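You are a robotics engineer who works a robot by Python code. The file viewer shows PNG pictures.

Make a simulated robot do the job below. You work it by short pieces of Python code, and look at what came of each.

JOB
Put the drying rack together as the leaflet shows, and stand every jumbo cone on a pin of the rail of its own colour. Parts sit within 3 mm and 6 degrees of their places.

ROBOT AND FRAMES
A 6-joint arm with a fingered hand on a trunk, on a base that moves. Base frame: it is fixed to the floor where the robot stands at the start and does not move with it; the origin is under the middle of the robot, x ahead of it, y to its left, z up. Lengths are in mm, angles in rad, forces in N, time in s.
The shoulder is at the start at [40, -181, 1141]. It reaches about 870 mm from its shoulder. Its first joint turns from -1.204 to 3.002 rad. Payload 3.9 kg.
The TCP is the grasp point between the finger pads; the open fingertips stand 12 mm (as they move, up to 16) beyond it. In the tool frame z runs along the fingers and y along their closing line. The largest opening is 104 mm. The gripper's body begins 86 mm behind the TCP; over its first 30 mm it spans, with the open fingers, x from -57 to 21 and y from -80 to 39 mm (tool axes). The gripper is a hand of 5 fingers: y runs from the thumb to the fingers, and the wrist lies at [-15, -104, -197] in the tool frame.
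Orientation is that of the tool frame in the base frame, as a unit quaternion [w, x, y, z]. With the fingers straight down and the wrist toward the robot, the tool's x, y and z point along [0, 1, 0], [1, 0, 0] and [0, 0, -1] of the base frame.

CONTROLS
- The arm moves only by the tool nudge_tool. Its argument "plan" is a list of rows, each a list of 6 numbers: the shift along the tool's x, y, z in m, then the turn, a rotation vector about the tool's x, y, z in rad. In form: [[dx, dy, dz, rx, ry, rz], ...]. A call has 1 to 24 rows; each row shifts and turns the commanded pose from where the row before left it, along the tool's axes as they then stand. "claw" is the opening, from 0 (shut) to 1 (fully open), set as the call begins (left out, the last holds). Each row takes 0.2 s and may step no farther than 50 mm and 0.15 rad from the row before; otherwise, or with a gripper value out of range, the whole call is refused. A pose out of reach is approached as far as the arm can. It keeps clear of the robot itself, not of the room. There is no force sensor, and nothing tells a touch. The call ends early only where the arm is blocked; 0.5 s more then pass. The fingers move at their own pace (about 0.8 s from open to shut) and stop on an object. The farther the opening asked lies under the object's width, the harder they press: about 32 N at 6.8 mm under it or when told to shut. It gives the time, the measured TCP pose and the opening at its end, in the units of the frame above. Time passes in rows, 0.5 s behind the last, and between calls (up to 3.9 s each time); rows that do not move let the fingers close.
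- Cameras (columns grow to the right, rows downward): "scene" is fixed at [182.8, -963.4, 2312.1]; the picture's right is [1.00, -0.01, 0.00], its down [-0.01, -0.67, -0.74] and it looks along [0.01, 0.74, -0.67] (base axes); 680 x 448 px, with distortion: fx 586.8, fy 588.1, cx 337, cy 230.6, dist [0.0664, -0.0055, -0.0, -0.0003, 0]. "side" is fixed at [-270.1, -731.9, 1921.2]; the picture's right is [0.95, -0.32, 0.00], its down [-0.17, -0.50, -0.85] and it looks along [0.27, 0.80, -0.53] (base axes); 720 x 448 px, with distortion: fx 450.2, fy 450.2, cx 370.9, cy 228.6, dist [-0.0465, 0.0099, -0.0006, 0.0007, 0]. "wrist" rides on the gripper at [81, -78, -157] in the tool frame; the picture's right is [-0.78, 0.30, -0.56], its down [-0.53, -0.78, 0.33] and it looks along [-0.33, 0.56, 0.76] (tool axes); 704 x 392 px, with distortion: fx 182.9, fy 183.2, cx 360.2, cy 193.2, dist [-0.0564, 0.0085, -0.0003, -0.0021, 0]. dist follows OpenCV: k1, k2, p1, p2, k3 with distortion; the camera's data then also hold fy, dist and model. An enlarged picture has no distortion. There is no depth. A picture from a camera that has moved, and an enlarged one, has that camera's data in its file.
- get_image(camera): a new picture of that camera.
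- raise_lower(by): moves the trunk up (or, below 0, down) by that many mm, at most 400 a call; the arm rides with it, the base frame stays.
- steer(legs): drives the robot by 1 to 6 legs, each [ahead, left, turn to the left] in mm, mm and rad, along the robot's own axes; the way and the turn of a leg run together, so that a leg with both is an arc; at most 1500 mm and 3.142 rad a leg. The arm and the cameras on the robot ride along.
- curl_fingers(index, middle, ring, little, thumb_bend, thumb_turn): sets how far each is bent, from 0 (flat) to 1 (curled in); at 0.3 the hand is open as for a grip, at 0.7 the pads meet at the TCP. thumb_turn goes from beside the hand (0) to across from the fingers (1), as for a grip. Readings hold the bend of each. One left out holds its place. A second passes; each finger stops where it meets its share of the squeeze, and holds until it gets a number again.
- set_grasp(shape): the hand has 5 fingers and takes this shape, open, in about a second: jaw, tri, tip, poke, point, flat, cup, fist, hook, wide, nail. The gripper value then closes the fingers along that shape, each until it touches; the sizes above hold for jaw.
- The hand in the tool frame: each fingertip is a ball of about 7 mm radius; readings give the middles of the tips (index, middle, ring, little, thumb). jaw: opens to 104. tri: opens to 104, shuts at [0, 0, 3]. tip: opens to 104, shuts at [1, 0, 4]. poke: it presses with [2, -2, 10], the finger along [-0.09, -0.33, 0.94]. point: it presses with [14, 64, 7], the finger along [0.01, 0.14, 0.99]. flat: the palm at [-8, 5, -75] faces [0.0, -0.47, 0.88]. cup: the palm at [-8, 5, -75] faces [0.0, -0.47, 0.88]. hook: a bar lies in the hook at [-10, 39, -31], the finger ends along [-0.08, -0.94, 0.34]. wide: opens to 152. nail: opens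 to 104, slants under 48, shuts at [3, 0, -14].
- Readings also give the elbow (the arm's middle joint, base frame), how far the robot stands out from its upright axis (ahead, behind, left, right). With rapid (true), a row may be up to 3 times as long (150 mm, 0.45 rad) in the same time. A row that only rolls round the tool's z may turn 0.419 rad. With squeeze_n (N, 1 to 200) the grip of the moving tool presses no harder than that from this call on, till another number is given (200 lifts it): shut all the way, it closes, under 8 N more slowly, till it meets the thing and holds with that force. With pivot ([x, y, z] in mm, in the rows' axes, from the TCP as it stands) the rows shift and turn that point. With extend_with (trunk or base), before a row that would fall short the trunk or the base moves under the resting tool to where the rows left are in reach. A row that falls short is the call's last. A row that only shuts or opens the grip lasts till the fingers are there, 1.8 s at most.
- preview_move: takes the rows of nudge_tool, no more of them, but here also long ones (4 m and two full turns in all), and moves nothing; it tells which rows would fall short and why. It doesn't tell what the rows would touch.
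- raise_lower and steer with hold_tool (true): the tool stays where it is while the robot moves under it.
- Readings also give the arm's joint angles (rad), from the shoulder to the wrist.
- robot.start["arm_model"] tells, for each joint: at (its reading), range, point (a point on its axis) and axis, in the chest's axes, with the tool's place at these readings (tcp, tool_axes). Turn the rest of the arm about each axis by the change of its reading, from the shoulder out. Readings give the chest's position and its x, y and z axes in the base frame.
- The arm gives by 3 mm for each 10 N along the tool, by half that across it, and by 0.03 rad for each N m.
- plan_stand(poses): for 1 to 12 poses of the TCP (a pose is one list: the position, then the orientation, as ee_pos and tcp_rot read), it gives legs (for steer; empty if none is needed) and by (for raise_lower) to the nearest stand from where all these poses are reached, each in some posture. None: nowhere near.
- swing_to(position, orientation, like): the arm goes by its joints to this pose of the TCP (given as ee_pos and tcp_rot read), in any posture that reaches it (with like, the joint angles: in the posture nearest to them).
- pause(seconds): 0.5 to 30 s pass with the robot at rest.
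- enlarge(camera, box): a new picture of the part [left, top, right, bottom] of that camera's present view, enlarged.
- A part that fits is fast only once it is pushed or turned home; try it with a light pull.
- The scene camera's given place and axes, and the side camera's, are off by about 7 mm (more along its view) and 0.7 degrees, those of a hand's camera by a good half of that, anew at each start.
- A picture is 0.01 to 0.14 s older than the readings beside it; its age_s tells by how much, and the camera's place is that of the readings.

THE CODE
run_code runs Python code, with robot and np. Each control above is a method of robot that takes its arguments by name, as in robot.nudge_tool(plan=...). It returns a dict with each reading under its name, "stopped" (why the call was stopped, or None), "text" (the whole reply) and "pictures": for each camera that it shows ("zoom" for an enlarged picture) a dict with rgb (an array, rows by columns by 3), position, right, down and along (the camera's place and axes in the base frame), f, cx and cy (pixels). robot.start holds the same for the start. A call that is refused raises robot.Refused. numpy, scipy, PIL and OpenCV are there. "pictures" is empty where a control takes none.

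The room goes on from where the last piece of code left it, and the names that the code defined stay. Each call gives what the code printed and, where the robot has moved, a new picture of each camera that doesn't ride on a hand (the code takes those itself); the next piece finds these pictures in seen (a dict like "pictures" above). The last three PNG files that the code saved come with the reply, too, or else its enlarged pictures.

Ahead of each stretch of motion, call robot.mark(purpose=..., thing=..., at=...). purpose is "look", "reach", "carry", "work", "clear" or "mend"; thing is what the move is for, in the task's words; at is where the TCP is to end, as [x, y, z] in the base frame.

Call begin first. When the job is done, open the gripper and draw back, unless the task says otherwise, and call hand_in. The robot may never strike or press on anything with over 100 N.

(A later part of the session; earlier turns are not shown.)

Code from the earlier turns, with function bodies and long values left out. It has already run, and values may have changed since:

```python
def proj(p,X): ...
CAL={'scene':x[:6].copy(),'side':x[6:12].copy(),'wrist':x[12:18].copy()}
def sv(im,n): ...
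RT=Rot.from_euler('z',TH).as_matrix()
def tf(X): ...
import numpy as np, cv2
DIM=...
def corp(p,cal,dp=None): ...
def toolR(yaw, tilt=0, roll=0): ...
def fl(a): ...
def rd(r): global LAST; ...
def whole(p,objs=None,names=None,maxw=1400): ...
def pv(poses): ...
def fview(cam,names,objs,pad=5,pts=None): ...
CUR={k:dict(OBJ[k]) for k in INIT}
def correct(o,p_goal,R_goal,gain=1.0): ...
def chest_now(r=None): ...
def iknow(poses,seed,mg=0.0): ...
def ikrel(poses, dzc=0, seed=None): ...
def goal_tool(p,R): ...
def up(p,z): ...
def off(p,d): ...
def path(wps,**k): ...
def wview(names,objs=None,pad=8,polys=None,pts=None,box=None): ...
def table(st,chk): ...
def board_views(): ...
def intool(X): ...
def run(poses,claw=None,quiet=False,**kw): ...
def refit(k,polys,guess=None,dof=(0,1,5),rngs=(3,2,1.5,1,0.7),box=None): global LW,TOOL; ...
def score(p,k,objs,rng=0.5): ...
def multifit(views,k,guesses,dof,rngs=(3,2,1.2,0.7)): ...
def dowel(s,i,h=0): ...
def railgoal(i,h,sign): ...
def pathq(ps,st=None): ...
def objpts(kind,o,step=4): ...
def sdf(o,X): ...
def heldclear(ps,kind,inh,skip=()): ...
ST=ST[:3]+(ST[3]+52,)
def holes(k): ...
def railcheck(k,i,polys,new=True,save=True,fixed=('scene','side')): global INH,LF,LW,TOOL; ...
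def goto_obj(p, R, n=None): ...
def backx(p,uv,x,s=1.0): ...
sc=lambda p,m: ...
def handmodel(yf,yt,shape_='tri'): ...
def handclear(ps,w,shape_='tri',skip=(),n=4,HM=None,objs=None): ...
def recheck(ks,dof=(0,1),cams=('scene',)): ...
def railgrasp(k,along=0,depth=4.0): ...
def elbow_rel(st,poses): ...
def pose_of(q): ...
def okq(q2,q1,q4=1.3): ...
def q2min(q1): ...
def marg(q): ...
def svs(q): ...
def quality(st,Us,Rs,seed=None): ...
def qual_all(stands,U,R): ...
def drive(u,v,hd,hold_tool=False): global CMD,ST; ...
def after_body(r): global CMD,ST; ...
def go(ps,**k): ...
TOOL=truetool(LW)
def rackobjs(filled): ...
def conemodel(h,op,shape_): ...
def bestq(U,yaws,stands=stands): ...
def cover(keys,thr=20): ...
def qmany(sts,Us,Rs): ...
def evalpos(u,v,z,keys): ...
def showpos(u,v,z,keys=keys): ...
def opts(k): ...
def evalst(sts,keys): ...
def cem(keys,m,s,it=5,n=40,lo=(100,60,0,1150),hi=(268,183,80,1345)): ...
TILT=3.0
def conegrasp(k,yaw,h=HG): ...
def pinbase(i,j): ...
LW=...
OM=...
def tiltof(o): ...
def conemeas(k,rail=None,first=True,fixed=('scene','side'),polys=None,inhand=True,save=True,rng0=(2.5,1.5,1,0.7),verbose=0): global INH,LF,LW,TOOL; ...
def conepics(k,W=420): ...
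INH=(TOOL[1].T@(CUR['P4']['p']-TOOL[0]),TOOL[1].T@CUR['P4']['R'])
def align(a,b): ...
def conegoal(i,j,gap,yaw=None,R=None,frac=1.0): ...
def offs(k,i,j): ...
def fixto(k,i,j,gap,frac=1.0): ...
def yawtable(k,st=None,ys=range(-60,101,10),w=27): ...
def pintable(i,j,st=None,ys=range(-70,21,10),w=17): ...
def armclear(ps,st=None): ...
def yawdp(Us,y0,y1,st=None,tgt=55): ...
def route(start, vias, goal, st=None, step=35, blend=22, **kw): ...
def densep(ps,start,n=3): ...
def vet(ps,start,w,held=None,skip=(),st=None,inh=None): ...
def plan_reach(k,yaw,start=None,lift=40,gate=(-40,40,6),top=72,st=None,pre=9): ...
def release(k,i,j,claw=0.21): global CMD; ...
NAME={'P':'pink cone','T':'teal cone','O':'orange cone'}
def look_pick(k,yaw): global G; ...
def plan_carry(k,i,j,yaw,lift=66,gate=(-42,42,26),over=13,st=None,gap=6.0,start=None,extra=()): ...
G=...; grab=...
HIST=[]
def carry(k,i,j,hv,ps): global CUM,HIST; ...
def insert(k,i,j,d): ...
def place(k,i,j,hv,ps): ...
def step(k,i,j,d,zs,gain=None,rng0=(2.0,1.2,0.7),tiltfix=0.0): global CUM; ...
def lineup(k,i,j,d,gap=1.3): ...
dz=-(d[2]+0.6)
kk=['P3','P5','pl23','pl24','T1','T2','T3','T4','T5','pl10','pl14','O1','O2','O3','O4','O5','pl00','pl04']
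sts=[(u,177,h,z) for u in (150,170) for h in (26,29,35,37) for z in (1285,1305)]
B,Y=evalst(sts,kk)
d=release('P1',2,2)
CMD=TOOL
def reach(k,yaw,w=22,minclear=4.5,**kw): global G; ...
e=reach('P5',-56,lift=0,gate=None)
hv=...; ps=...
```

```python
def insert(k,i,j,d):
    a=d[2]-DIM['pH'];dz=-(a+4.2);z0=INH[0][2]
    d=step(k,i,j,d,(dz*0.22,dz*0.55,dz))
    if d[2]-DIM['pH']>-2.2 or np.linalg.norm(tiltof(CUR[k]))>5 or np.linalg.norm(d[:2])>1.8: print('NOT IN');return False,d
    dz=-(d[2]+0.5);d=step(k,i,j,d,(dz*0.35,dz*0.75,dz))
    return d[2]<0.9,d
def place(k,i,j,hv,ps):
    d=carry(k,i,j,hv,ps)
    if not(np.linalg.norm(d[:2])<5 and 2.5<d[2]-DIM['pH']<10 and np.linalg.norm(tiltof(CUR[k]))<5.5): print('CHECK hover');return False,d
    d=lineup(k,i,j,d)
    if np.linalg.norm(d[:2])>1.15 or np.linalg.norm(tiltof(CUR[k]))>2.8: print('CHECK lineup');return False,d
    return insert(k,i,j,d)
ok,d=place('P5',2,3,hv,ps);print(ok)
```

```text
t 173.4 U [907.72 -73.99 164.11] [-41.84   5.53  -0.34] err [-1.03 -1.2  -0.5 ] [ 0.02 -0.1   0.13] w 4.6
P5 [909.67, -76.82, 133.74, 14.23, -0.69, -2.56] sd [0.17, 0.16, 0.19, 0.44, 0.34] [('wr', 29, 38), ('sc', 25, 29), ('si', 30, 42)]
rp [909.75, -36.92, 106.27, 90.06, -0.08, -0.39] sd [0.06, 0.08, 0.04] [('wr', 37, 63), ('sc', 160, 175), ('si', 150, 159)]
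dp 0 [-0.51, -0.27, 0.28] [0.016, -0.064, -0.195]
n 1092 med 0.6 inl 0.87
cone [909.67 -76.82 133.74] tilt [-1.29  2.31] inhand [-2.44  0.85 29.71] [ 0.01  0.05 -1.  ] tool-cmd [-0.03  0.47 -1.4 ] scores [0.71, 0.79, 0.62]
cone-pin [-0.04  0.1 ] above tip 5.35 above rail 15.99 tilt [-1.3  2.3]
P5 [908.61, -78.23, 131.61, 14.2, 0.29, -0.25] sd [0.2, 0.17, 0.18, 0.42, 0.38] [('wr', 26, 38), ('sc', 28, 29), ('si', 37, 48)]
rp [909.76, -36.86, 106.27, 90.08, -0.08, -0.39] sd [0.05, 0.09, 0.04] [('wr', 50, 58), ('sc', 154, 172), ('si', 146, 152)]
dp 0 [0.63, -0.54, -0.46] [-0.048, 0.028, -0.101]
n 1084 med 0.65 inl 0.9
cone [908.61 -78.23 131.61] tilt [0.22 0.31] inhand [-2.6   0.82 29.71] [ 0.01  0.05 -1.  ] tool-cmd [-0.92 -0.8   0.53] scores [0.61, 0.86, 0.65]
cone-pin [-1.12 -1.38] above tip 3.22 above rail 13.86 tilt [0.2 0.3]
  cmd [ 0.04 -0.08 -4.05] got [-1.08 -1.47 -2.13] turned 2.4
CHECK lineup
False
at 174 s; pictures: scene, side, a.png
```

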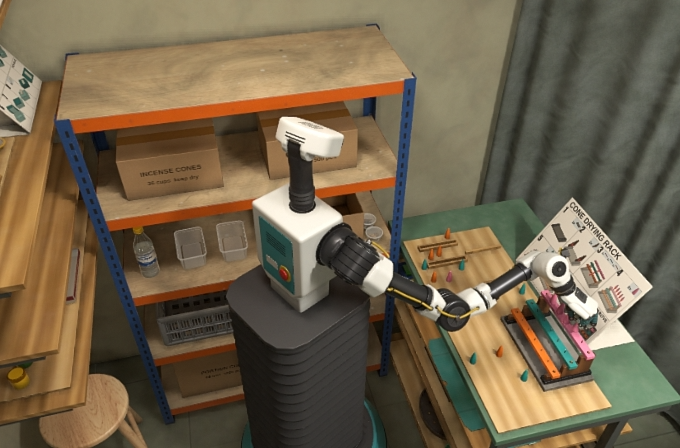

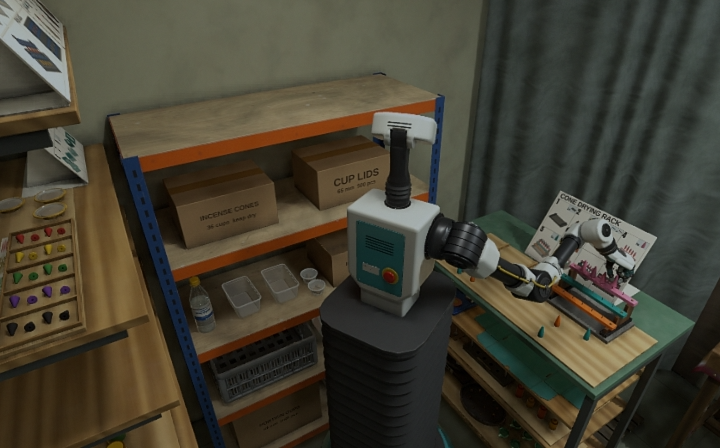

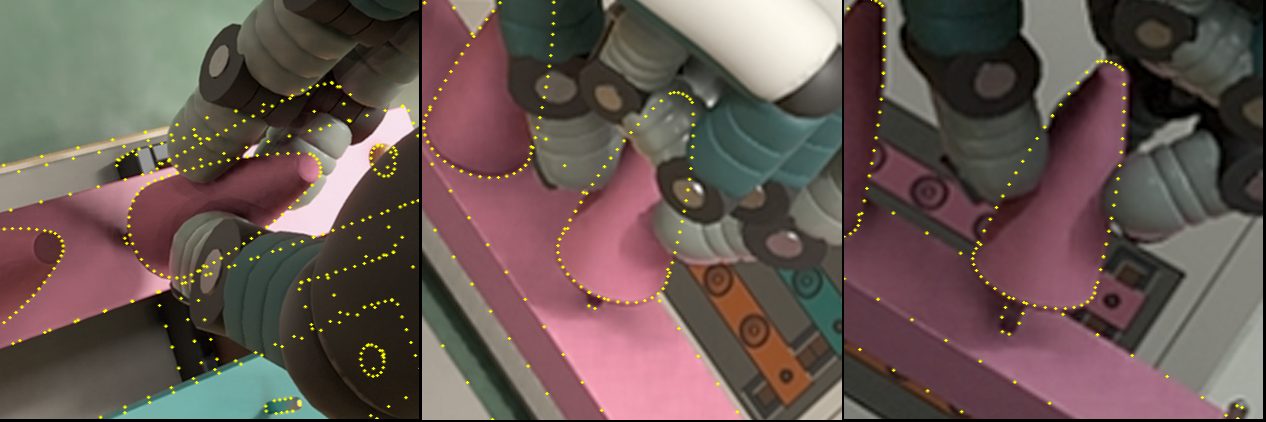

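```python
HIST=HIST[-1:]
d=step('P5',2,3,d,(-1,-2.2))
if np.linalg.norm(d[:2])<1.15: ok,d=insert('P5',2,3,d);print(ok)
```

```text
P5 [909.2, -77.22, 128.34, 14.22, 0.21, -0.23] sd [0.2, 0.17, 0.17, 0.41, 0.38] [('wr', 28, 38), ('sc', 30, 33), ('si', 34, 47)]
rp [909.77, -36.91, 106.27, 90.07, -0.08, -0.39] sd [0.05, 0.09, 0.04] [('wr', 44, 60), ('sc', 153, 170), ('si', 141, 149)]
dp 0 [0.14, 0.54, -0.62] [0.059, -0.032, -0.202]
n 1072 med 0.6 inl 0.89
cone [909.2  -77.22 128.34] tilt [0.14 0.27] inhand [-2.56  0.82 29.74] [ 0.01  0.05 -1.  ] tool-cmd [-1.26 -0.93 -0.52] scores [0.63, 0.82, 0.64]
cone-pin [-0.53 -0.32] above tip -0.06 above rail 10.58 tilt [0.1 0.3]
  cmd [ 0.89  1.12 -2.2 ] got [ 0.59  1.06 -3.28] turned 0.0
P5 [909.15, -77.23, 123.93, 14.2, 0.27, 0.38] sd [0.2, 0.16, 0.17, 0.41, 0.36] [('wr', 31, 38), ('sc', 26, 30), ('si', 36, 44)]
rp [909.75, -36.92, 106.27, 90.07, -0.08, -0.39] sd [0.05, 0.09, 0.04] [('wr', 45, 60), ('sc', 146, 156), ('si', 139, 145)]
dp 0 [0.15, -0.06, 0.42] [0.005, -0.103, -0.197]
n 1041 med 0.6 inl 0.9
cone [909.15 -77.23 123.93] tilt [ 0.36 -0.3 ] inhand [-2.58  0.82 29.82] [ 0.    0.06 -1.  ] tool-cmd [-1.65 -1.18 -0.71] scores [0.74, 0.8, 0.66]
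cone-pin [-0.58 -0.32] above tip -4.47 above rail 6.17 tilt [ 0.4 -0.3]
  cmd [ 0.37  0.26 -4.14] got [-0.05  0.   -4.41] turned 0.0
P5 [909.97, -76.55, 117.69, 14.21, 0.56, 0.43] sd [0.15, 0.15, 0.17, 0.39, 0.31] [('wr', 36, 37), ('sc', 24, 29), ('si', 36, 45)]
rp [909.77, -36.91, 106.27, 90.15, -0.08, -0.39] sd [0.05, 0.1, 0.04] [('wr', 44, 61), ('sc', 127, 142), ('si', 136, 142)]
dp 0 [-0.04, -0.21, 1.19] [0.028, 0.067, -0.124]
n 1012 med 0.6 inl 0.9
cone [909.97 -76.55 117.69] tilt [ 0.65 -0.28] inhand [-3.    0.72 30.11] [ 0.01  0.07 -1.  ] tool-cmd [-0.8  -0.36  0.01] scores [0.86, 0.76, 0.76]
cone-pin [0.17 0.36] above tip -10.71 above rail -0.07 tilt [ 0.6 -0.3]
  cmd [ 0.24  0.13 -6.67] got [ 0.75  0.68 -6.24] turned 0.0
True
at 177 s; pictures: scene, side, a.png
```

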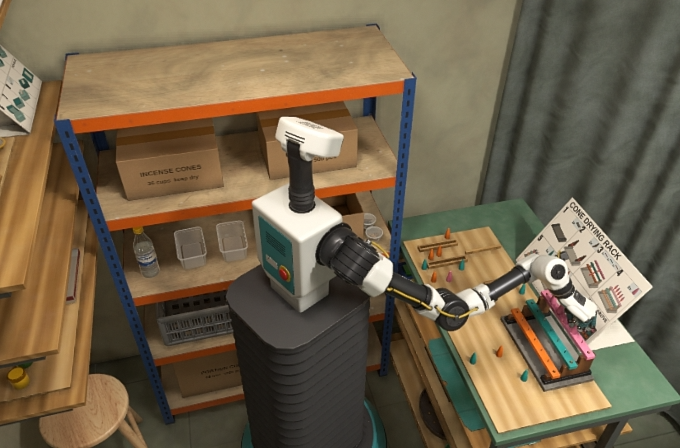

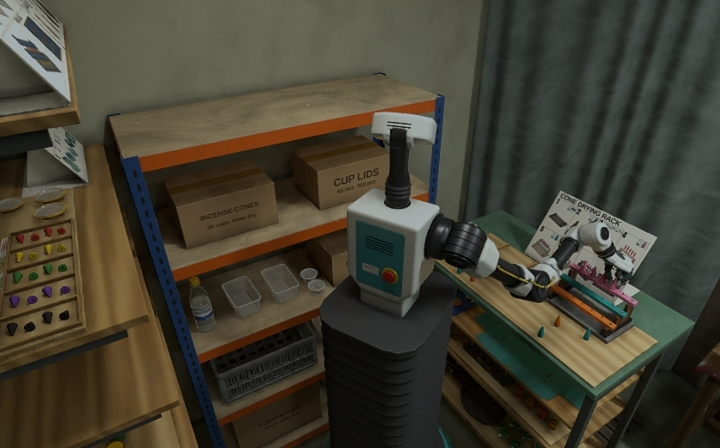

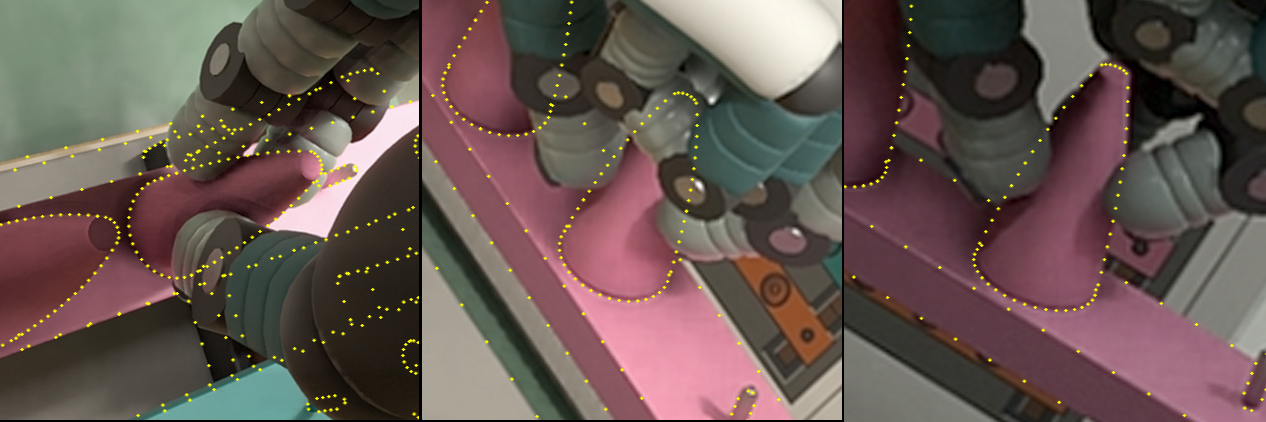

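```python
AX=np.array([-0.012,0.062,-1.]);AX/=np.linalg.norm(AX)
def conegoal(i,j,gap,yaw=None,R=None,frac=1.0):
    R=toolR(yaw,TILT,0) if R is None else R
    ax=0.8*AX+0.2*INH[1][:,2];ax/=np.linalg.norm(ax)
    R=align(R@ax,np.array([0,0,1.]))@R
    return (pinbase(i,j)+[0,0,DIM['pH']+gap]-R@INH[0],R)
d=release('P5',2,3)
e=reach('P3',70,gate=(-35,35,3))
if np.linalg.norm(e[:2])<4.5:
    ok=grab('P3',70,fixed=('scene',))
    if ok: hv,ps=plan_carry('P3',2,4,-15,gate=(-48,42,18));print(pv(ps))
```

```text
P5 [909.31, -76.99, 117.58, 14.21, 0.07, -0.07] sd [0.12, 0.14, 0.15, 0.36, 0.29] [('wr', 46, 50), ('sc', 33, 45), ('si', 53, 61)]
rp [909.73, -36.95, 106.27, 90.11, -0.08, -0.39] sd [0.05, 0.09, 0.04] [('wr', 52, 66), ('sc', 130, 143), ('si', 132, 141)]
dp 0 [-0.15, -0.5, 0.76] [0.008, 0.016, -0.076]
n 1024 med 0.58 inl 0.9
cone [909.31 -76.99 117.58] tilt [0.05 0.08] inhand [-3.22  0.78 28.84] [ 0.    0.05 -1.  ] tool-cmd [-1.24 -0.64 -1.37] scores [0.8, 0.71, 0.84]
cone-pin [-0.43 -0.04] above tip -10.82 above rail -0.18 tilt [0.  0.1]
n=21 err 0 sv 78 margin 0.12 q4 1.09..1.83 maxdq 0.14 arm [('P3', 110), ('O3', 119)]
 hand [('P5', 6.0, 0.0), ('P3', 6.5, 20.7), ('P1', 15.6, 3.3)] 
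  [(909, -73, 176, -42), (903, -66, 185, -40), (889, -52, 188, -35), (871, -30, 187, -29), (856, -4, 181, -21), (841, 25, 174, -13), (826, 53, 167, -5), (812, 79, 160, 2), (799, 104, 154, 10), (786, 128, 148, 18), (773, 153, 142, 26), (759, 178, 136, 34), (745, 205, 129, 41), (729, 235, 121, 49), (714, 263, 114, 57), (702, 285, 109, 63), (694, 300, 104, 68), (691, 306, 88, 70), (691, 307, 64, 70), (691, 307, 47, 70), (691, 307, 40, 70)]
t 183.4 U [692.26 305.92  41.01] [69.67  2.89 -0.27] err [ 1.55 -0.84  0.58] [-0.2  -0.22 -0.35] w 21.7
P3 [691.81, 308.0, 0.0, 0.0, 0.0, 0.0] sd [0.11, 0.08] [('wr', 60, 61)]
n 61 med 0.47 inl 0.98
tool [692.94 305.94  41.51] [69.68  2.94 -0.4 ] vs cmd [ 2.24 -0.82  1.09]
moved [0.04 0.05 0.  ] score 0.98 tool-G [ 2.2  -0.87 10.09]
P3 [691.73, 307.98, 0.0, 0.0, 0.0, 0.0] sd [0.12, 0.09] [('wr', 54, 61)]
n 58 med 0.42 inl 0.93
tool [691.81 305.96  31.47] [69.65  2.95 -0.41] vs cmd [ 2.82 -1.48  1.53]
moved [-0.08 -0.02  0.  ] score 0.92 tool-G [ 1.15 -0.83  0.04]
t 185.9 U [692.34 308.05  31.31] [69.56  3.01 -0.38] err [3.35 0.61 1.36] [-0.12 -0.36 -0.46] w 3.2
[[8.3, 8.2, 4.4], [-9.0, 8.6, 2.8]] [-1.9, -11.7, 2.1]
P3 [692.35, 307.64, -1.18, -0.0, 0.83, -0.41] sd [1.48, 0.85, 3.14, 0.6, 1.39] [('wr', 38, 39)]
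n 39 med 0.37 inl 0.97
cone [692.35 307.64  -1.18] tilt [0.83 0.41] inhand [-0.09  0.14 32.24] [-0.02  0.06 -1.  ] tool-cmd [ 2.44 -1.4   1.07] scores [0.95, 0]
n=18 err 0 sv 68 margin 0.12 q4 1.24..1.86 maxdq 0.14 arm [('board', 118), ('P5', 120)]
 hand [('P5', 14.8, 14.3), ('rp', 25.5, 17.7), ('board', 34.1, 0.0)] held [('rp', 9.4, 17.7), ('P5', 14.0, 14.7), ('sB', 25.0, 17.7)]
  [(691, 306, 64, 70), (692, 304, 87, 70), (697, 294, 99, 67), (706, 274, 104, 62), (720, 241, 112, 55), (736, 206, 120, 47), (752, 170, 128, 40), (769, 132, 137, 33), (786, 93, 146, 26), (803, 55, 155, 20), (820, 16, 164, 14), (837, -22, 173, 7), (852, -57, 181, 0), (870, -83, 183, -6), (889, -100, 181, -11), (903, -112, 180, -14), (908, -116, 173, -15), (908, -116, 167, -15)]
every row is in reach
fingertips at the last pose, as now bent (base frame): [[920.0, 101.0, 967.0], [920.0, 83.0, 969.0], [901.0, 68.0, 1034.0], [900.0, 57.0, 1039.0], [900.0, 91.0, 968.0]]
at 186 s; pictures: scene, side, b.png, a.png
```

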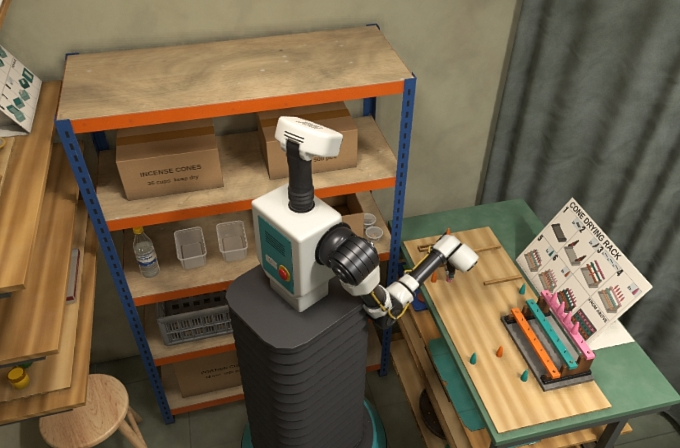

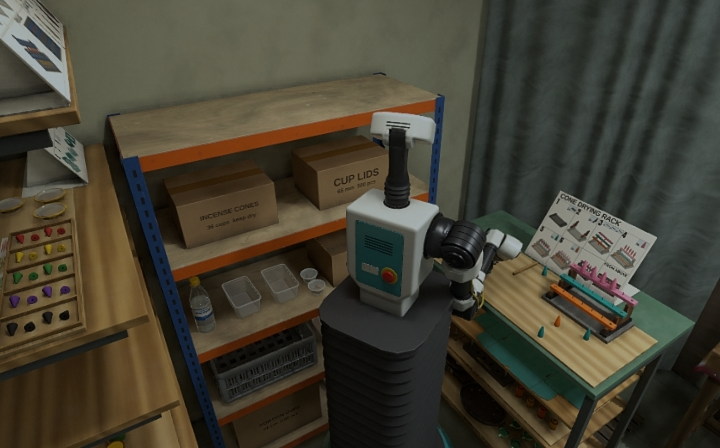

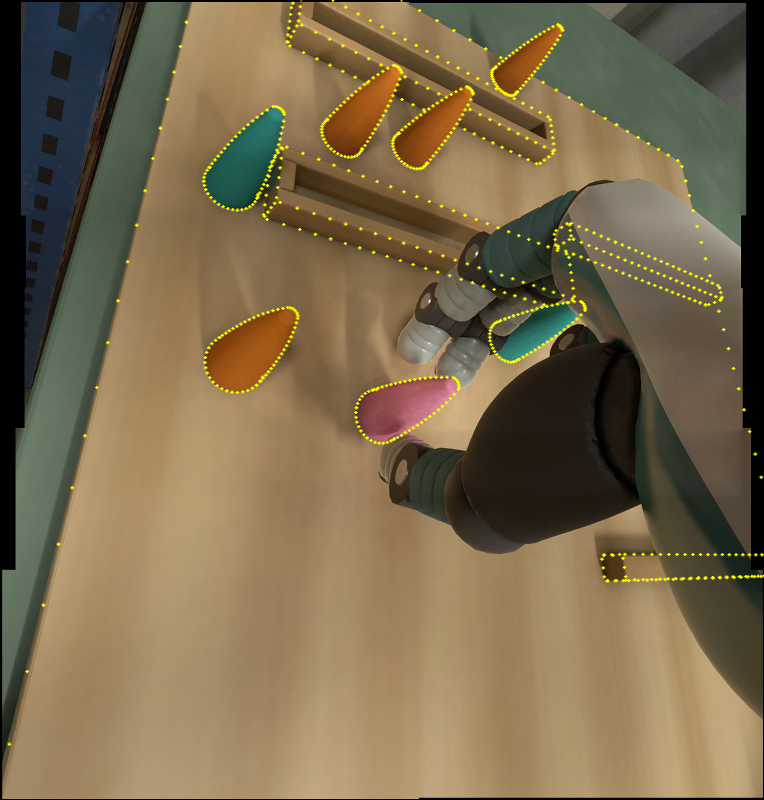

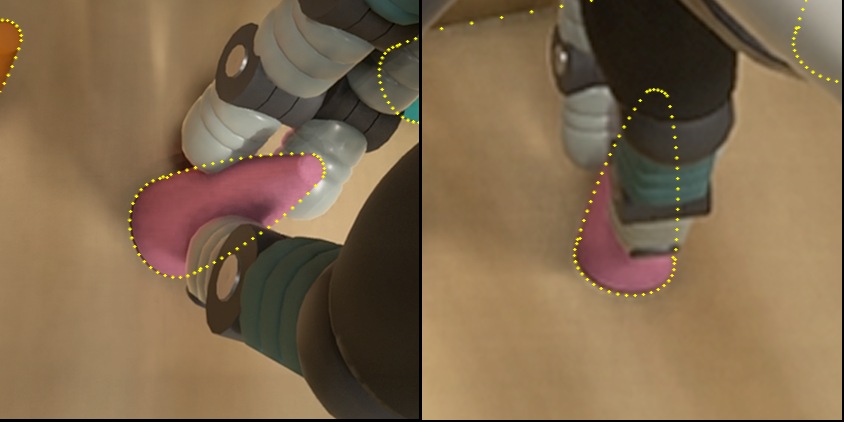

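```python
def lineup(k,i,j,d,gap=1.6):
    global HIST
    robot.mark(purpose='work',thing=NAME[k[0]],at=fl(CMD[0]-RT@d))
    dz=gap+DIM['pH']-d[2];tf_=0.9 if np.linalg.norm(tiltof(CUR[k]))>2.3 else 0
    d=step(k,i,j,d,(dz*0.4,dz*0.8,dz),tiltfix=tf_)
    if tf_: HIST=HIST[-1:]
    return d
def place(k,i,j,hv,ps):
    d=carry(k,i,j,hv,ps)
    if not(np.linalg.norm(d[:2])<5.5 and 2.5<d[2]-DIM['pH']<10.5 and np.linalg.norm(tiltof(CUR[k]))<5.5): print('CHECK hover');return False,d
    d=lineup(k,i,j,d)
    if np.linalg.norm(d[:2])>1.3 or np.linalg.norm(tiltof(CUR[k]))>3: print('CHECK lineup');return False,d
    return insert(k,i,j,d)
ok,d=place('P3',2,4,hv,ps);print(ok)
```

```text
t 190.5 U [ 910.69 -115.83  163.61] [-14.67   3.58  -0.92] err [ 2.81  0.06 -2.9 ] [-0.16  0.03  0.27] w 3.0
P3 [911.43, -115.81, 132.47, -84.3, -0.12, -1.01] sd [0.14, 0.12, 0.19, 0.33, 0.3] [('wr', 38, 39), ('sc', 32, 46), ('si', 36, 37)]
rp [909.7, -36.89, 106.27, 90.13, -0.08, -0.39] sd [0.08, 0.1, 0.07] [('wr', 51, 51), ('sc', 100, 107), ('si', 97, 104)]
dp 0 [-0.1, -0.54, -0.64] [0.034, 0.012, -0.138]
n 923 med 0.69 inl 0.9
cone [ 911.43 -115.81  132.47] tilt [1.   0.22] inhand [ 0.08 -0.26 31.62] [-0.01  0.08 -1.  ] tool-cmd [ 2.06  0.99 -2.47] scores [0.97, 0.57, 0.92]
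cone-pin [1.62 1.05] above tip 4.13 above rail 14.77 tilt [1.  0.2]
P3 [908.96, -116.6, 130.88, -84.34, -0.42, -0.91] sd [0.15, 0.13, 0.2, 0.33, 0.31] [('wr', 34, 38), ('sc', 35, 45), ('si', 39, 42)]
rp [909.71, -36.97, 106.27, 90.12, -0.08, -0.39] sd [0.08, 0.1, 0.07] [('wr', 49, 52), ('sc', 94, 101), ('si', 97, 99)]
dp 0 [-0.05, 0.66, -0.85] [-0.015, 0.016, -0.11]
n 919 med 0.72 inl 0.9
cone [ 908.96 -116.6   130.88] tilt [0.86 0.51] inhand [ 0.02 -0.18 31.41] [-0.01  0.07 -1.  ] tool-cmd [ 0.86  1.12 -1.75] scores [0.82, 0.62, 0.88]
cone-pin [-0.84  0.34] above tip 2.54 above rail 13.17 tilt [0.9 0.5]
  cmd [-1.3  -0.84 -2.53] got [-2.46 -0.71 -1.6 ] turned 0.0
P3 [908.79, -115.81, 124.03, -84.33, -0.48, -0.36] sd [0.14, 0.14, 0.21, 0.33, 0.3] [('wr', 37, 38), ('sc', 30, 43), ('si', 33, 38)]
rp [909.74, -36.68, 106.27, 90.09, -0.08, -0.39] sd [0.08, 0.11, 0.07] [('wr', 45, 48), ('sc', 87, 93), ('si', 83, 92)]
dp 0 [0.17, 0.72, 0.57] [0.065, -0.027, -0.037]
n 897 med 0.73 inl 0.88
cone [ 908.79 -115.81  124.03] tilt [0.31 0.51] inhand [ 0.27 -0.18 31.2 ] [-0.01  0.06 -1.  ] tool-cmd [ 0.24  1.89 -2.06] scores [0.95, 0.56, 0.71]
cone-pin [-1.    0.85] above tip -4.31 above rail 6.33 tilt [0.3 0.5]
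  cmd [ 0.37 -0.26 -6.74] got [-0.16  0.5  -6.85] turned 0.0
P3 [909.51, -116.64, 117.65, -84.33, -0.16, -0.16] sd [0.15, 0.14, 0.18, 0.36, 0.31] [('wr', 35, 38), ('sc', 37, 47), ('si', 37, 38)]
rp [909.68, -37.01, 106.27, 90.12, -0.08, -0.39] sd [0.08, 0.11, 0.07] [('wr', 46, 48), ('sc', 85, 90), ('si', 81, 89)]
dp 0 [0.42, -0.31, -0.15] [0.139, 0.102, -0.011]
n 884 med 0.66 inl 0.9
cone [ 909.51 -116.64  117.65] tilt [0.15 0.18] inhand [ 0.17  0.03 31.52] [-0.02  0.06 -1.  ] tool-cmd [ 0.31  1.6  -1.31] scores [0.87, 0.68, 0.87]
cone-pin [-0.25  0.35] above tip -10.69 above rail -0.05 tilt [0.1 0.2]
  cmd [ 0.43 -0.35 -6.83] got [ 0.75 -0.5  -6.38] turned 0.0
True
at 193 s; pictures: scene, side, a.png
```

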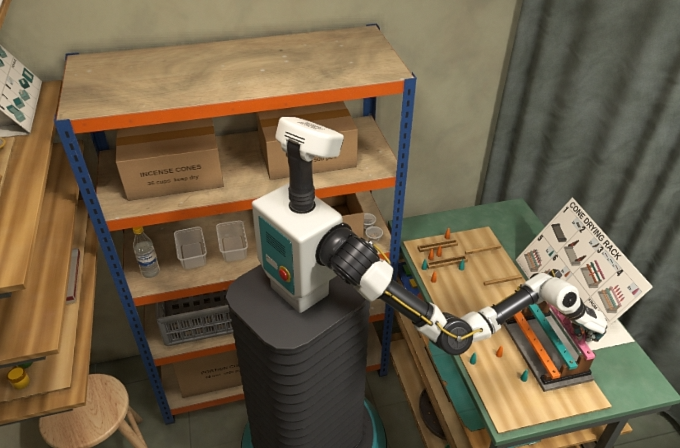

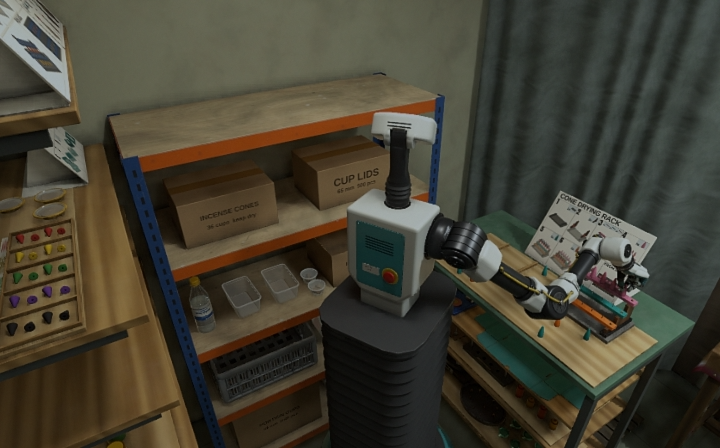

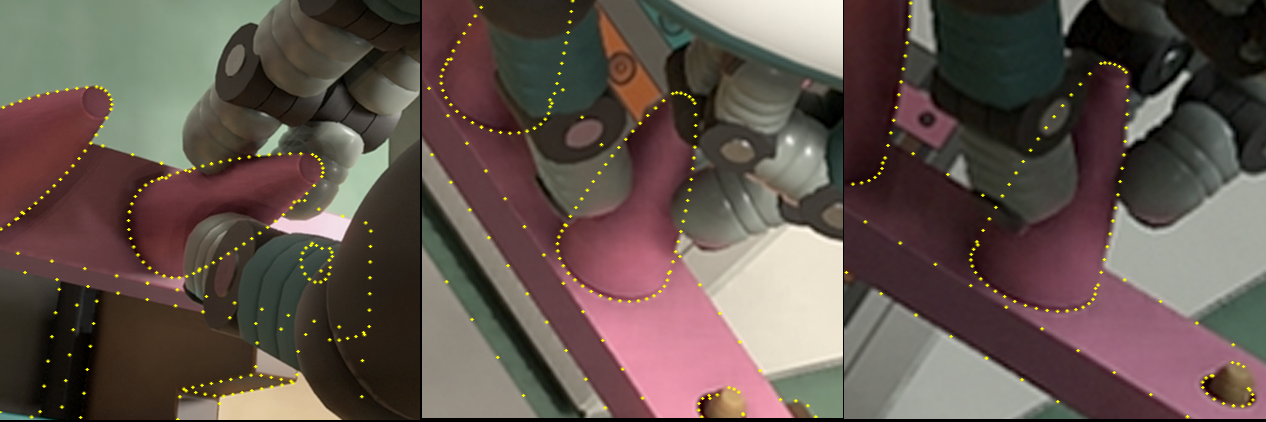

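```python
def hmview(p,HM,tool,W=600,half=75):
    q=corp(p,CAL);X=HM[:,:3]@tool[1].T+tool[0];uv=proj(q,X);sc_=p['f']/np.linalg.norm(tool[0]-q['position']);c=proj(q,(tool[0]+[0,0,15])[None])[0];h=half*sc_
    box=[int(max(0,c[0]-h)),int(max(0,c[1]-h)),int(c[0]+h),int(c[1]+h)];im=p['rgb'][box[1]:box[3],box[0]:box[2]];s=W/(2*h);im=cv2.resize(im,None,fx=s,fy=s,interpolation=cv2.INTER_CUBIC);im=(255*(im/255.)**0.7).astype(np.uint8)
    m=np.zeros(im.shape[:2],np.uint8)
    for a,hm in zip(uv,HM):
        if hm[3]<20: cv2.circle(m,tuple(int(x) for x in (a-box[:2])*s),int(hm[3]*sc_*s),255,-1)
    cs,_=cv2.findContours(m,cv2.RETR_LIST,cv2.CHAIN_APPROX_NONE);im=im.copy();cv2.drawContours(im,cs,-1,(255,255,0),1);cv=np.zeros((W+4,W+4,3),np.uint8);cv[:im.shape[0],:im.shape[1]]=im[:W+4,:W+4];return cv
tp=np.array(LAST['fingertips']);print(tp)
HM=handmodel(max(tp[0,1],tp[1,1])+0.5,tp[4,1]-0.5)
vs=[fview(c,['P3'],CUR,24) for c in ('scene','side')]
sv(np.hstack([hmview(p,HM,TOOL) for p in vs]),'a.png')
for k in ('T5','T4','T3','T2'): yawtable(k,w=20,ys=range(-70,91,10))
for j in (0,2): pintable(1,j,w=18,ys=range(-70,-34,5));pintable(1,j,w=4,ys=range(-70,-34,5))
```

```text
[[  8.3   8.2   4.4]
 [ -9.2   8.9   3.2]
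 [-24.2  -4.1 -64.9]
 [-36.9  -6.  -69.4]
 [  0.1 -11.1   2.8]]
T5 -70:76/16 -60:71/14 -50:65/13 -40:57/14 -30:47/13 -20:33/10 -10:0/9 0:-25/10 10:-47/9 20:-50/10 30:-50/11 40:-14/11 50:11/8 60:29/7 70:38/6 80:42/6 90:35/8
T4 -70:-4/62 -60:56/58 -50:66/55 -40:59/52 -30:50/50 -20:39/49 -10:23/49 0:-18/46 10:-50/44 20:-50/44 30:-50/46 40:-50/49 50:-50/46 60:-50/42 70:-50/39 80:-23/39 90:-13/41
T3 -70:-50/31 -60:-50/29 -50:-50/28 -40:-50/27 -30:-19/27 -20:-14/27 -10:42/26 0:51/24 10:57/23 20:55/23 30:46/24 40:27/25 50:-50/26 60:-27/24 70:-50/18 80:-50/13 90:-50/15
T2 -70:-50/5 -60:-50/6 -50:-50/7 -40:-48/10 -30:-64/12 -20:-73/15 -10:-78/17 0:-75/15 10:-62/13 20:-41/11 30:-12/10 40:23/9 50:63/8 60:98/8 70:89/8 80:76/8 90:59/9
pin 1 0 -70:66/11 -65:73/10 -60:79/9 -55:85/8 -50:89/7 -45:93/6 -40:96/4 -35:98/2
pin 1 0 -70:66/13 -65:73/12 -60:79/12 -55:85/11 -50:89/10 -45:93/8 -40:96/7 -35:98/6
pin 1 2 -70:73/11 -65:78/10 -60:83/9 -55:86/8 -50:89/8 -45:90/6 -40:90/4 -35:89/3
pin 1 2 -70:73/14 -65:78/13 -60:83/12 -55:86/12 -50:89/10 -45:90/9 -40:90/8 -35:89/7
at 193 s; pictures: a.png
```

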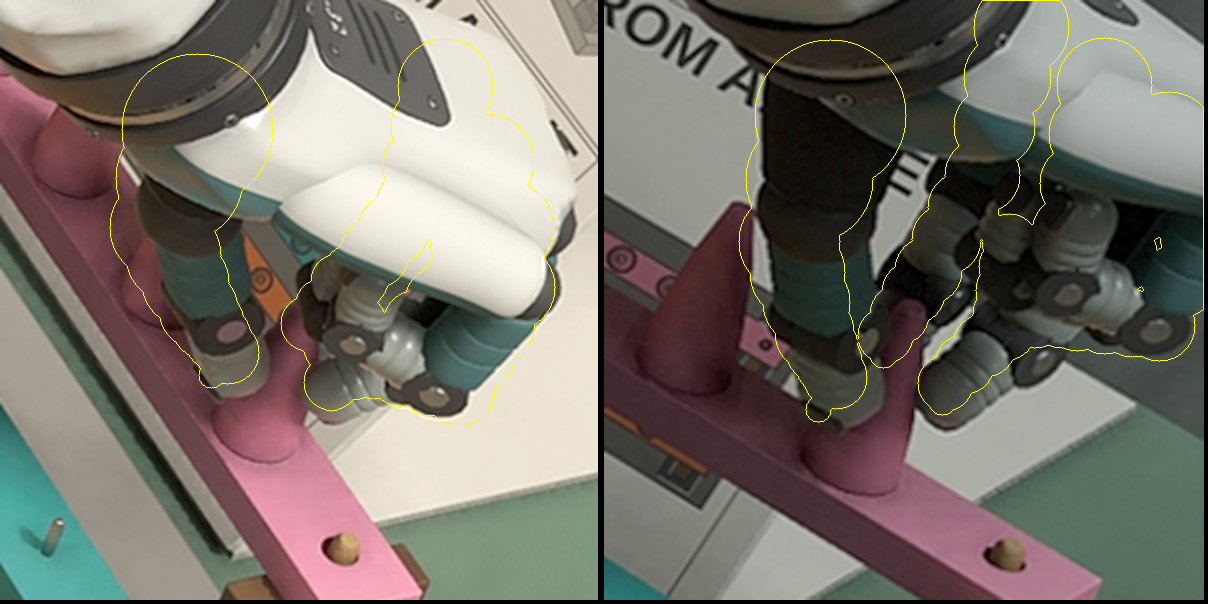

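```python
_hm0=handmodel
def handmodel(yf,yt,shape_='tri'):
    S_=[]
    def chain(pts,rads,n=4):
        for a,b,ra,rb in zip(pts[:-1],pts[1:],rads[:-1],rads[1:]):
            for s in np.linspace(0,1,n): S_.append(np.r_[np.array(a,float)*(1-s)+np.array(b,float)*s,ra*(1-s)+rb*s])
    I=lambda xs,ys: float(np.interp(yf,xs,ys));xs=[6,17,24,58];x0=8.5
    chain([(x0,yf,4.5),(x0+1,yf+I(xs,[9,11,9,-7.5]),-9),(x0+2,yf+I(xs,[17,18,15,-16]),-33),(11,26,-74)],[7.5,8.8,9.8,12]);S_.append(np.array([x0,yf+3,10,3.5]))
    chain([(-9,yf,4.5),(-9.5,yf+I(xs,[15.5,16,14,-2]),-5),(-9.5,yf+I(xs,[26,26,23,-4]),-28),(-9,29,-72)],[7.8,8.8,10,12]);S_.append(np.array([-9,yf+4,10,3.5]))
    chain([(-25,-6,-55),(-27,-3,-35),(-28,20,-28),(-28,26,-72)],[7.2,8.5,9.5,12]);chain([(-36,-8,-60),(-41,-1,-43),(-45,16,-38),(-46,20,-74)],[7,8,9,11])
    a=float(np.interp(-yt,[8,25,59],[-8,-8,7]));b=float(np.interp(-yt,[8,25,59],[-20,-17,10]))
    chain([(0,yt,3.5),(0,yt+a,-12),(1,yt+b,-41),(2,-32,-90)],[8.3,10,12.5,22]);S_.append(np.array([0,yt-2,11.5,3.5]))
    chain([(-16,8,-105),(-16,-30,-125),(-15,-70,-155),(-15,-104,-197)],[32,38,42,55],3);S_.append(np.array([81,-78,-157,24]));S_.append(np.array([88,-89,-172,22]))
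    return np.array(S_)
HM=handmodel(9,-11.3);sv(np.hstack([hmview(p,HM,TOOL) for p in vs]),'c.png')
for j in (0,2): pintable(1,j,w=17,ys=range(-70,-44,5))
d=release('P3',2,4)
e=reach('T5',-58,gate=(-45,0,0))
if np.linalg.norm(e[:2])<4.5:
    ok=grab('T5',-58)
    if ok: hv,ps=plan_carry('T5',1,0,-62,gate=(-45,-15,14));print(pv(ps))
```

```text
pin 1 0 -70:66/10 -65:73/8 -60:79/7 -55:85/6 -50:89/6 -45:93/5
pin 1 2 -70:73/10 -65:78/9 -60:83/8 -55:86/7 -50:89/6 -45:90/5
P3 [909.57, -116.71, 117.65, -84.33, -0.05, 0.01] sd [0.14, 0.12, 0.16, 0.28, 0.3] [('wr', 45, 51), ('sc', 44, 61), ('si', 50, 53)]
rp [909.71, -36.87, 106.27, 90.14, -0.08, -0.39] sd [0.08, 0.11, 0.07] [('wr', 52, 56), ('sc', 82, 89), ('si', 80, 86)]
dp 0 [-0.52, 0.69, -0.37] [0.043, 0.019, 0.02]
n 908 med 0.66 inl 0.89
cone [ 909.57 -116.71  117.65] tilt [-0.01  0.05] inhand [-0.04 -0.19 30.42] [-0.02  0.06 -1.  ] tool-cmd [ 0.71  1.65 -2.4 ] scores [0.8, 0.69, 0.91]
cone-pin [-0.25  0.13] above tip -10.69 above rail -0.05 tilt [-0.   0.1]
n=12 err 0 sv 69 margin 0.31 q4 1.26..1.69 maxdq 0.16 arm [('O4', 95), ('T4', 106)]
 hand [('T5', 6.1, 11.7), ('P3', 7.6, 0.0), ('sB', 14.9, 11.7)] 
  [(908, -116, 177, -15), (899, -116, 186, -16), (881, -116, 188, -21), (856, -116, 183, -27), (835, -117, 167, -35), (809, -118, 148, -42), (783, -119, 127, -50), (761, -120, 111, -55), (752, -120, 89, -58), (751, -120, 64, -58), (751, -120, 47, -58), (751, -120, 40, -58)]
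t 198.5 U [ 752.75 -120.21   41.71] [-58.34   2.41   0.13] err [1.78 0.11 1.28] [ 0.57  0.21 -0.33] w 20.5
T5 [751.03, -122.09, 0.0, 0.0, 0.0, 0.0] sd [0.07, 0.11] [('wr', 57, 61)]
n 59 med 0.34 inl 0.97
tool [ 751.73 -117.63   41.51] [-58.29   2.55  -0.06] vs cmd [0.76 2.69 1.09]
moved [-0.22 -0.2   0.  ] score 0.92 tool-G [ 0.98  2.88 10.09]
T5 [751.15, -122.03, 0.0, 0.0, 0.0, 0.0] sd [0.07, 0.12] [('wr', 54, 61)]
n 60 med 0.37 inl 0.9
tool [ 751.52 -120.46   30.94] [-58.29   2.54   0.06] vs cmd [1.32 2.1  1.  ]
moved [0.12 0.06 0.  ] score 0.87 tool-G [ 0.65 -0.01 -0.49]
t 200.5 U [ 752.12 -122.94   29.81] [-58.34   2.41   0.13] err [ 1.92 -0.37 -0.13] [ 0.57  0.21 -0.33] w 5.1
[[8.8, 8.2, 4.2], [-7.6, 10.2, 4.2]] [0.3, -11.2, 3.8]
T5 [751.86, -122.13, 0.48, 0.0, -1.23, 0.12] sd [0.12, 0.12, 0.16, 0.34, 0.26] [('wr', 38, 39), ('sc', 24, 25), ('si', 34, 39)]
n 103 med 0.33 inl 0.93
cone [ 751.86 -122.13    0.48] tilt [-1.23 -0.12] inhand [-0.34 -0.02 30.52] [-0.02  0.04 -1.  ] tool-cmd [1.22 1.75 1.03] scores [0.97, 0.92, 0.79]
n=11 err 0 sv 74 margin 0.23 q4 0.95..1.66 maxdq 0.14 arm [('P4', 110), ('O4', 121)]
 hand [('P4', 13.6, 10.7), ('rp', 17.0, 10.7), ('P2', 22.6, 10.7)] held [('rt', 9.3, 10.7), ('rp', 23.2, 10.3), ('base', 24.8, 0.0)]
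  [(751, -121, 66, -58), (753, -118, 90, -58), (759, -104, 103, -59), (772, -77, 112, -60), (788, -39, 125, -60), (804, -5, 137, -60), (818, 21, 146, -61), (839, 36, 148, -61), (858, 42, 148, -62), (865, 44, 142, -62), (865, 44, 135, -62)]
every row is in reach
fingertips at the last pose, as now bent (base frame): [[845.0, 235.0, 939.0], [833.0, 223.0, 939.0], [807.0, 228.0, 1000.0], [798.0, 222.0, 1006.0], [825.0, 244.0, 939.0]]
at 200 s; pictures: scene, side, c.png, b.png, a.png
```

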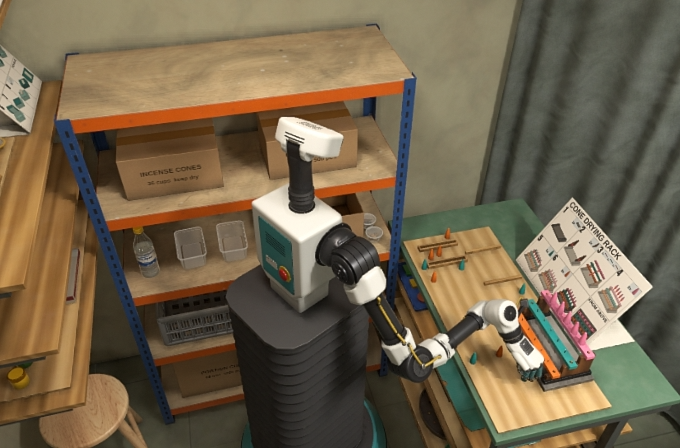

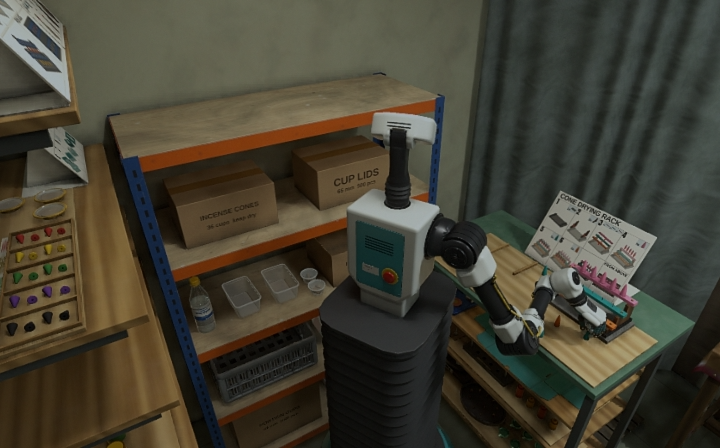

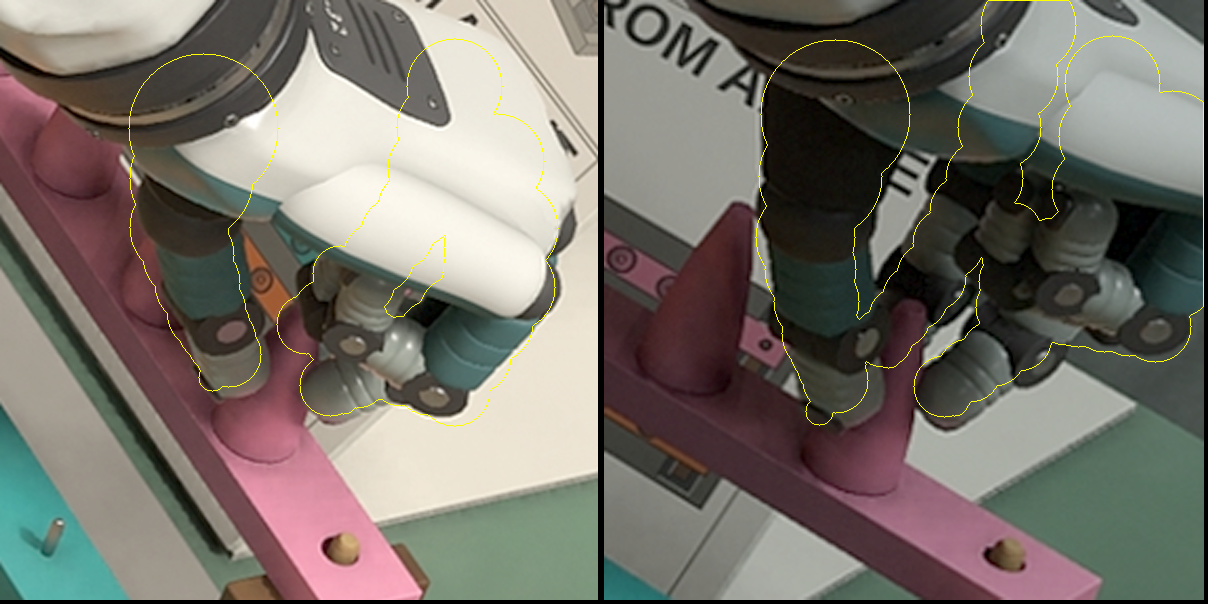

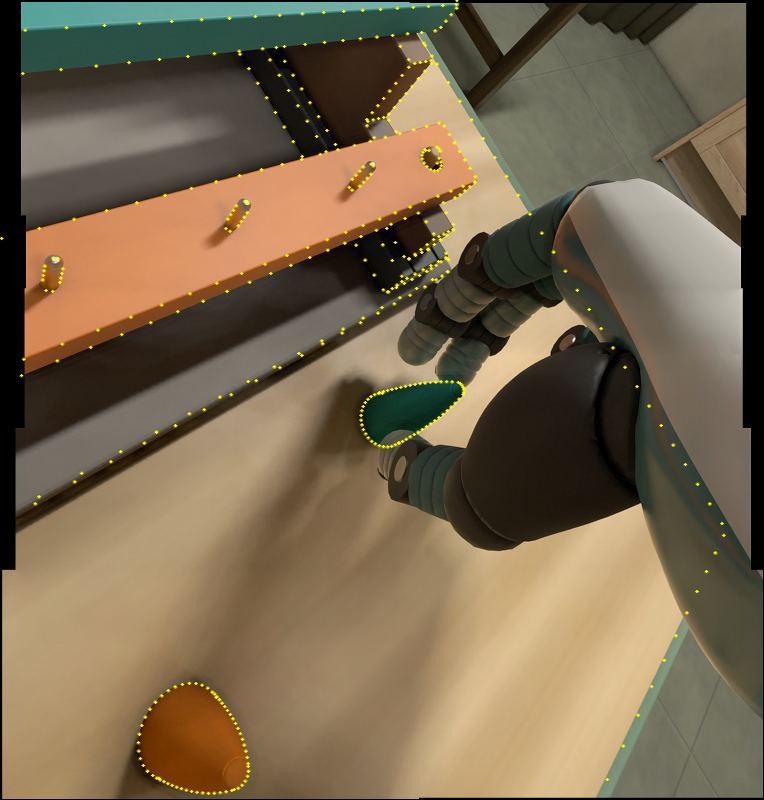

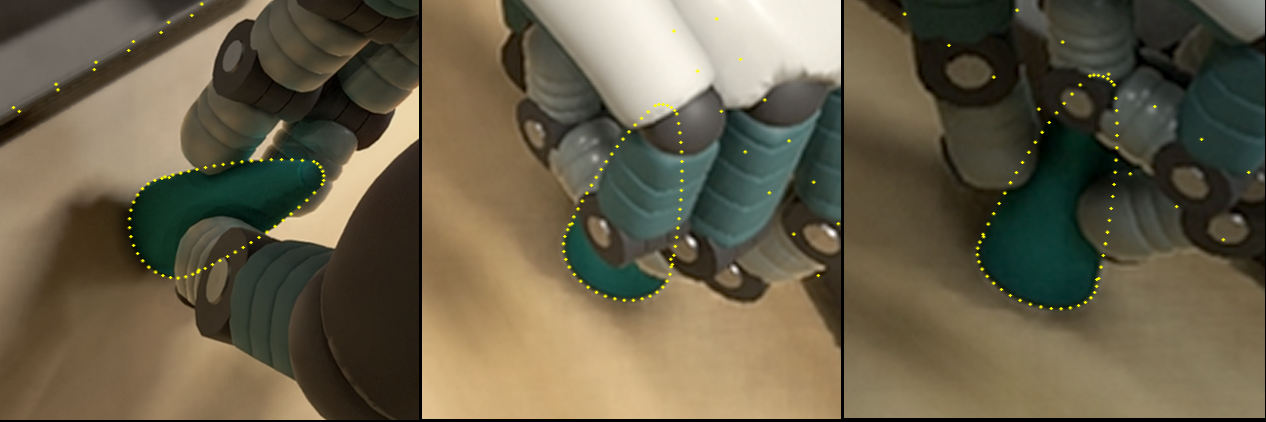

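```python
d=carry('T5',1,0,hv,ps)
sv(whole(LW,CUR,maxw=1200),'b.png')
print(handclear([up(TOOL,-z) for z in (0,8,17)],6,skip=('T5',)))
```

```text
t 203.9 U [863.52  43.98 133.81] [-61.73   3.33  -0.27] err [-1.02 -0.35 -1.12] [ 0.16 -0.47  0.25] w 4.9
T5 [864.6, 43.37, 104.03, -3.4, -0.06, 0.74] sd [0.13, 0.13, 0.16, 0.35, 0.29] [('wr', 38, 39), ('sc', 26, 29), ('si', 35, 41)]
rt [864.34, -37.76, 76.34, 89.68, 0.04, -0.32] sd [0.05, 0.06, 0.03] [('wr', 69, 72), ('sc', 224, 231), ('si', 234, 237)]
dp 0 [0.6, -1.33, 0.95] [0.041, -0.056, -0.093]
n 1580 med 0.71 inl 0.9
cone [864.6   43.37 104.03] tilt [-0.11 -0.74] inhand [-0.53 -0.08 30.35] [-0.02  0.07 -1.  ] tool-cmd [-0.02  0.81 -0.58] scores [0.97, 0.86, 0.76]
cone-pin [-0.12  1.15] above tip 5.58 above rail 16.22 tilt [-0.1 -0.7]
[('rp', (9.4, 2, [10.0, 20.0, -9.0])), ('rt', (9.4, 2, [-9.0, 10.0, 4.0])), ('P4', (11.1, 2, [10.0, 22.0, -17.0])), ('P2', (19.3, 2, [10.0, 27.0, -33.0]))]
at 204 s; pictures: scene, side, a.png, b.png
```

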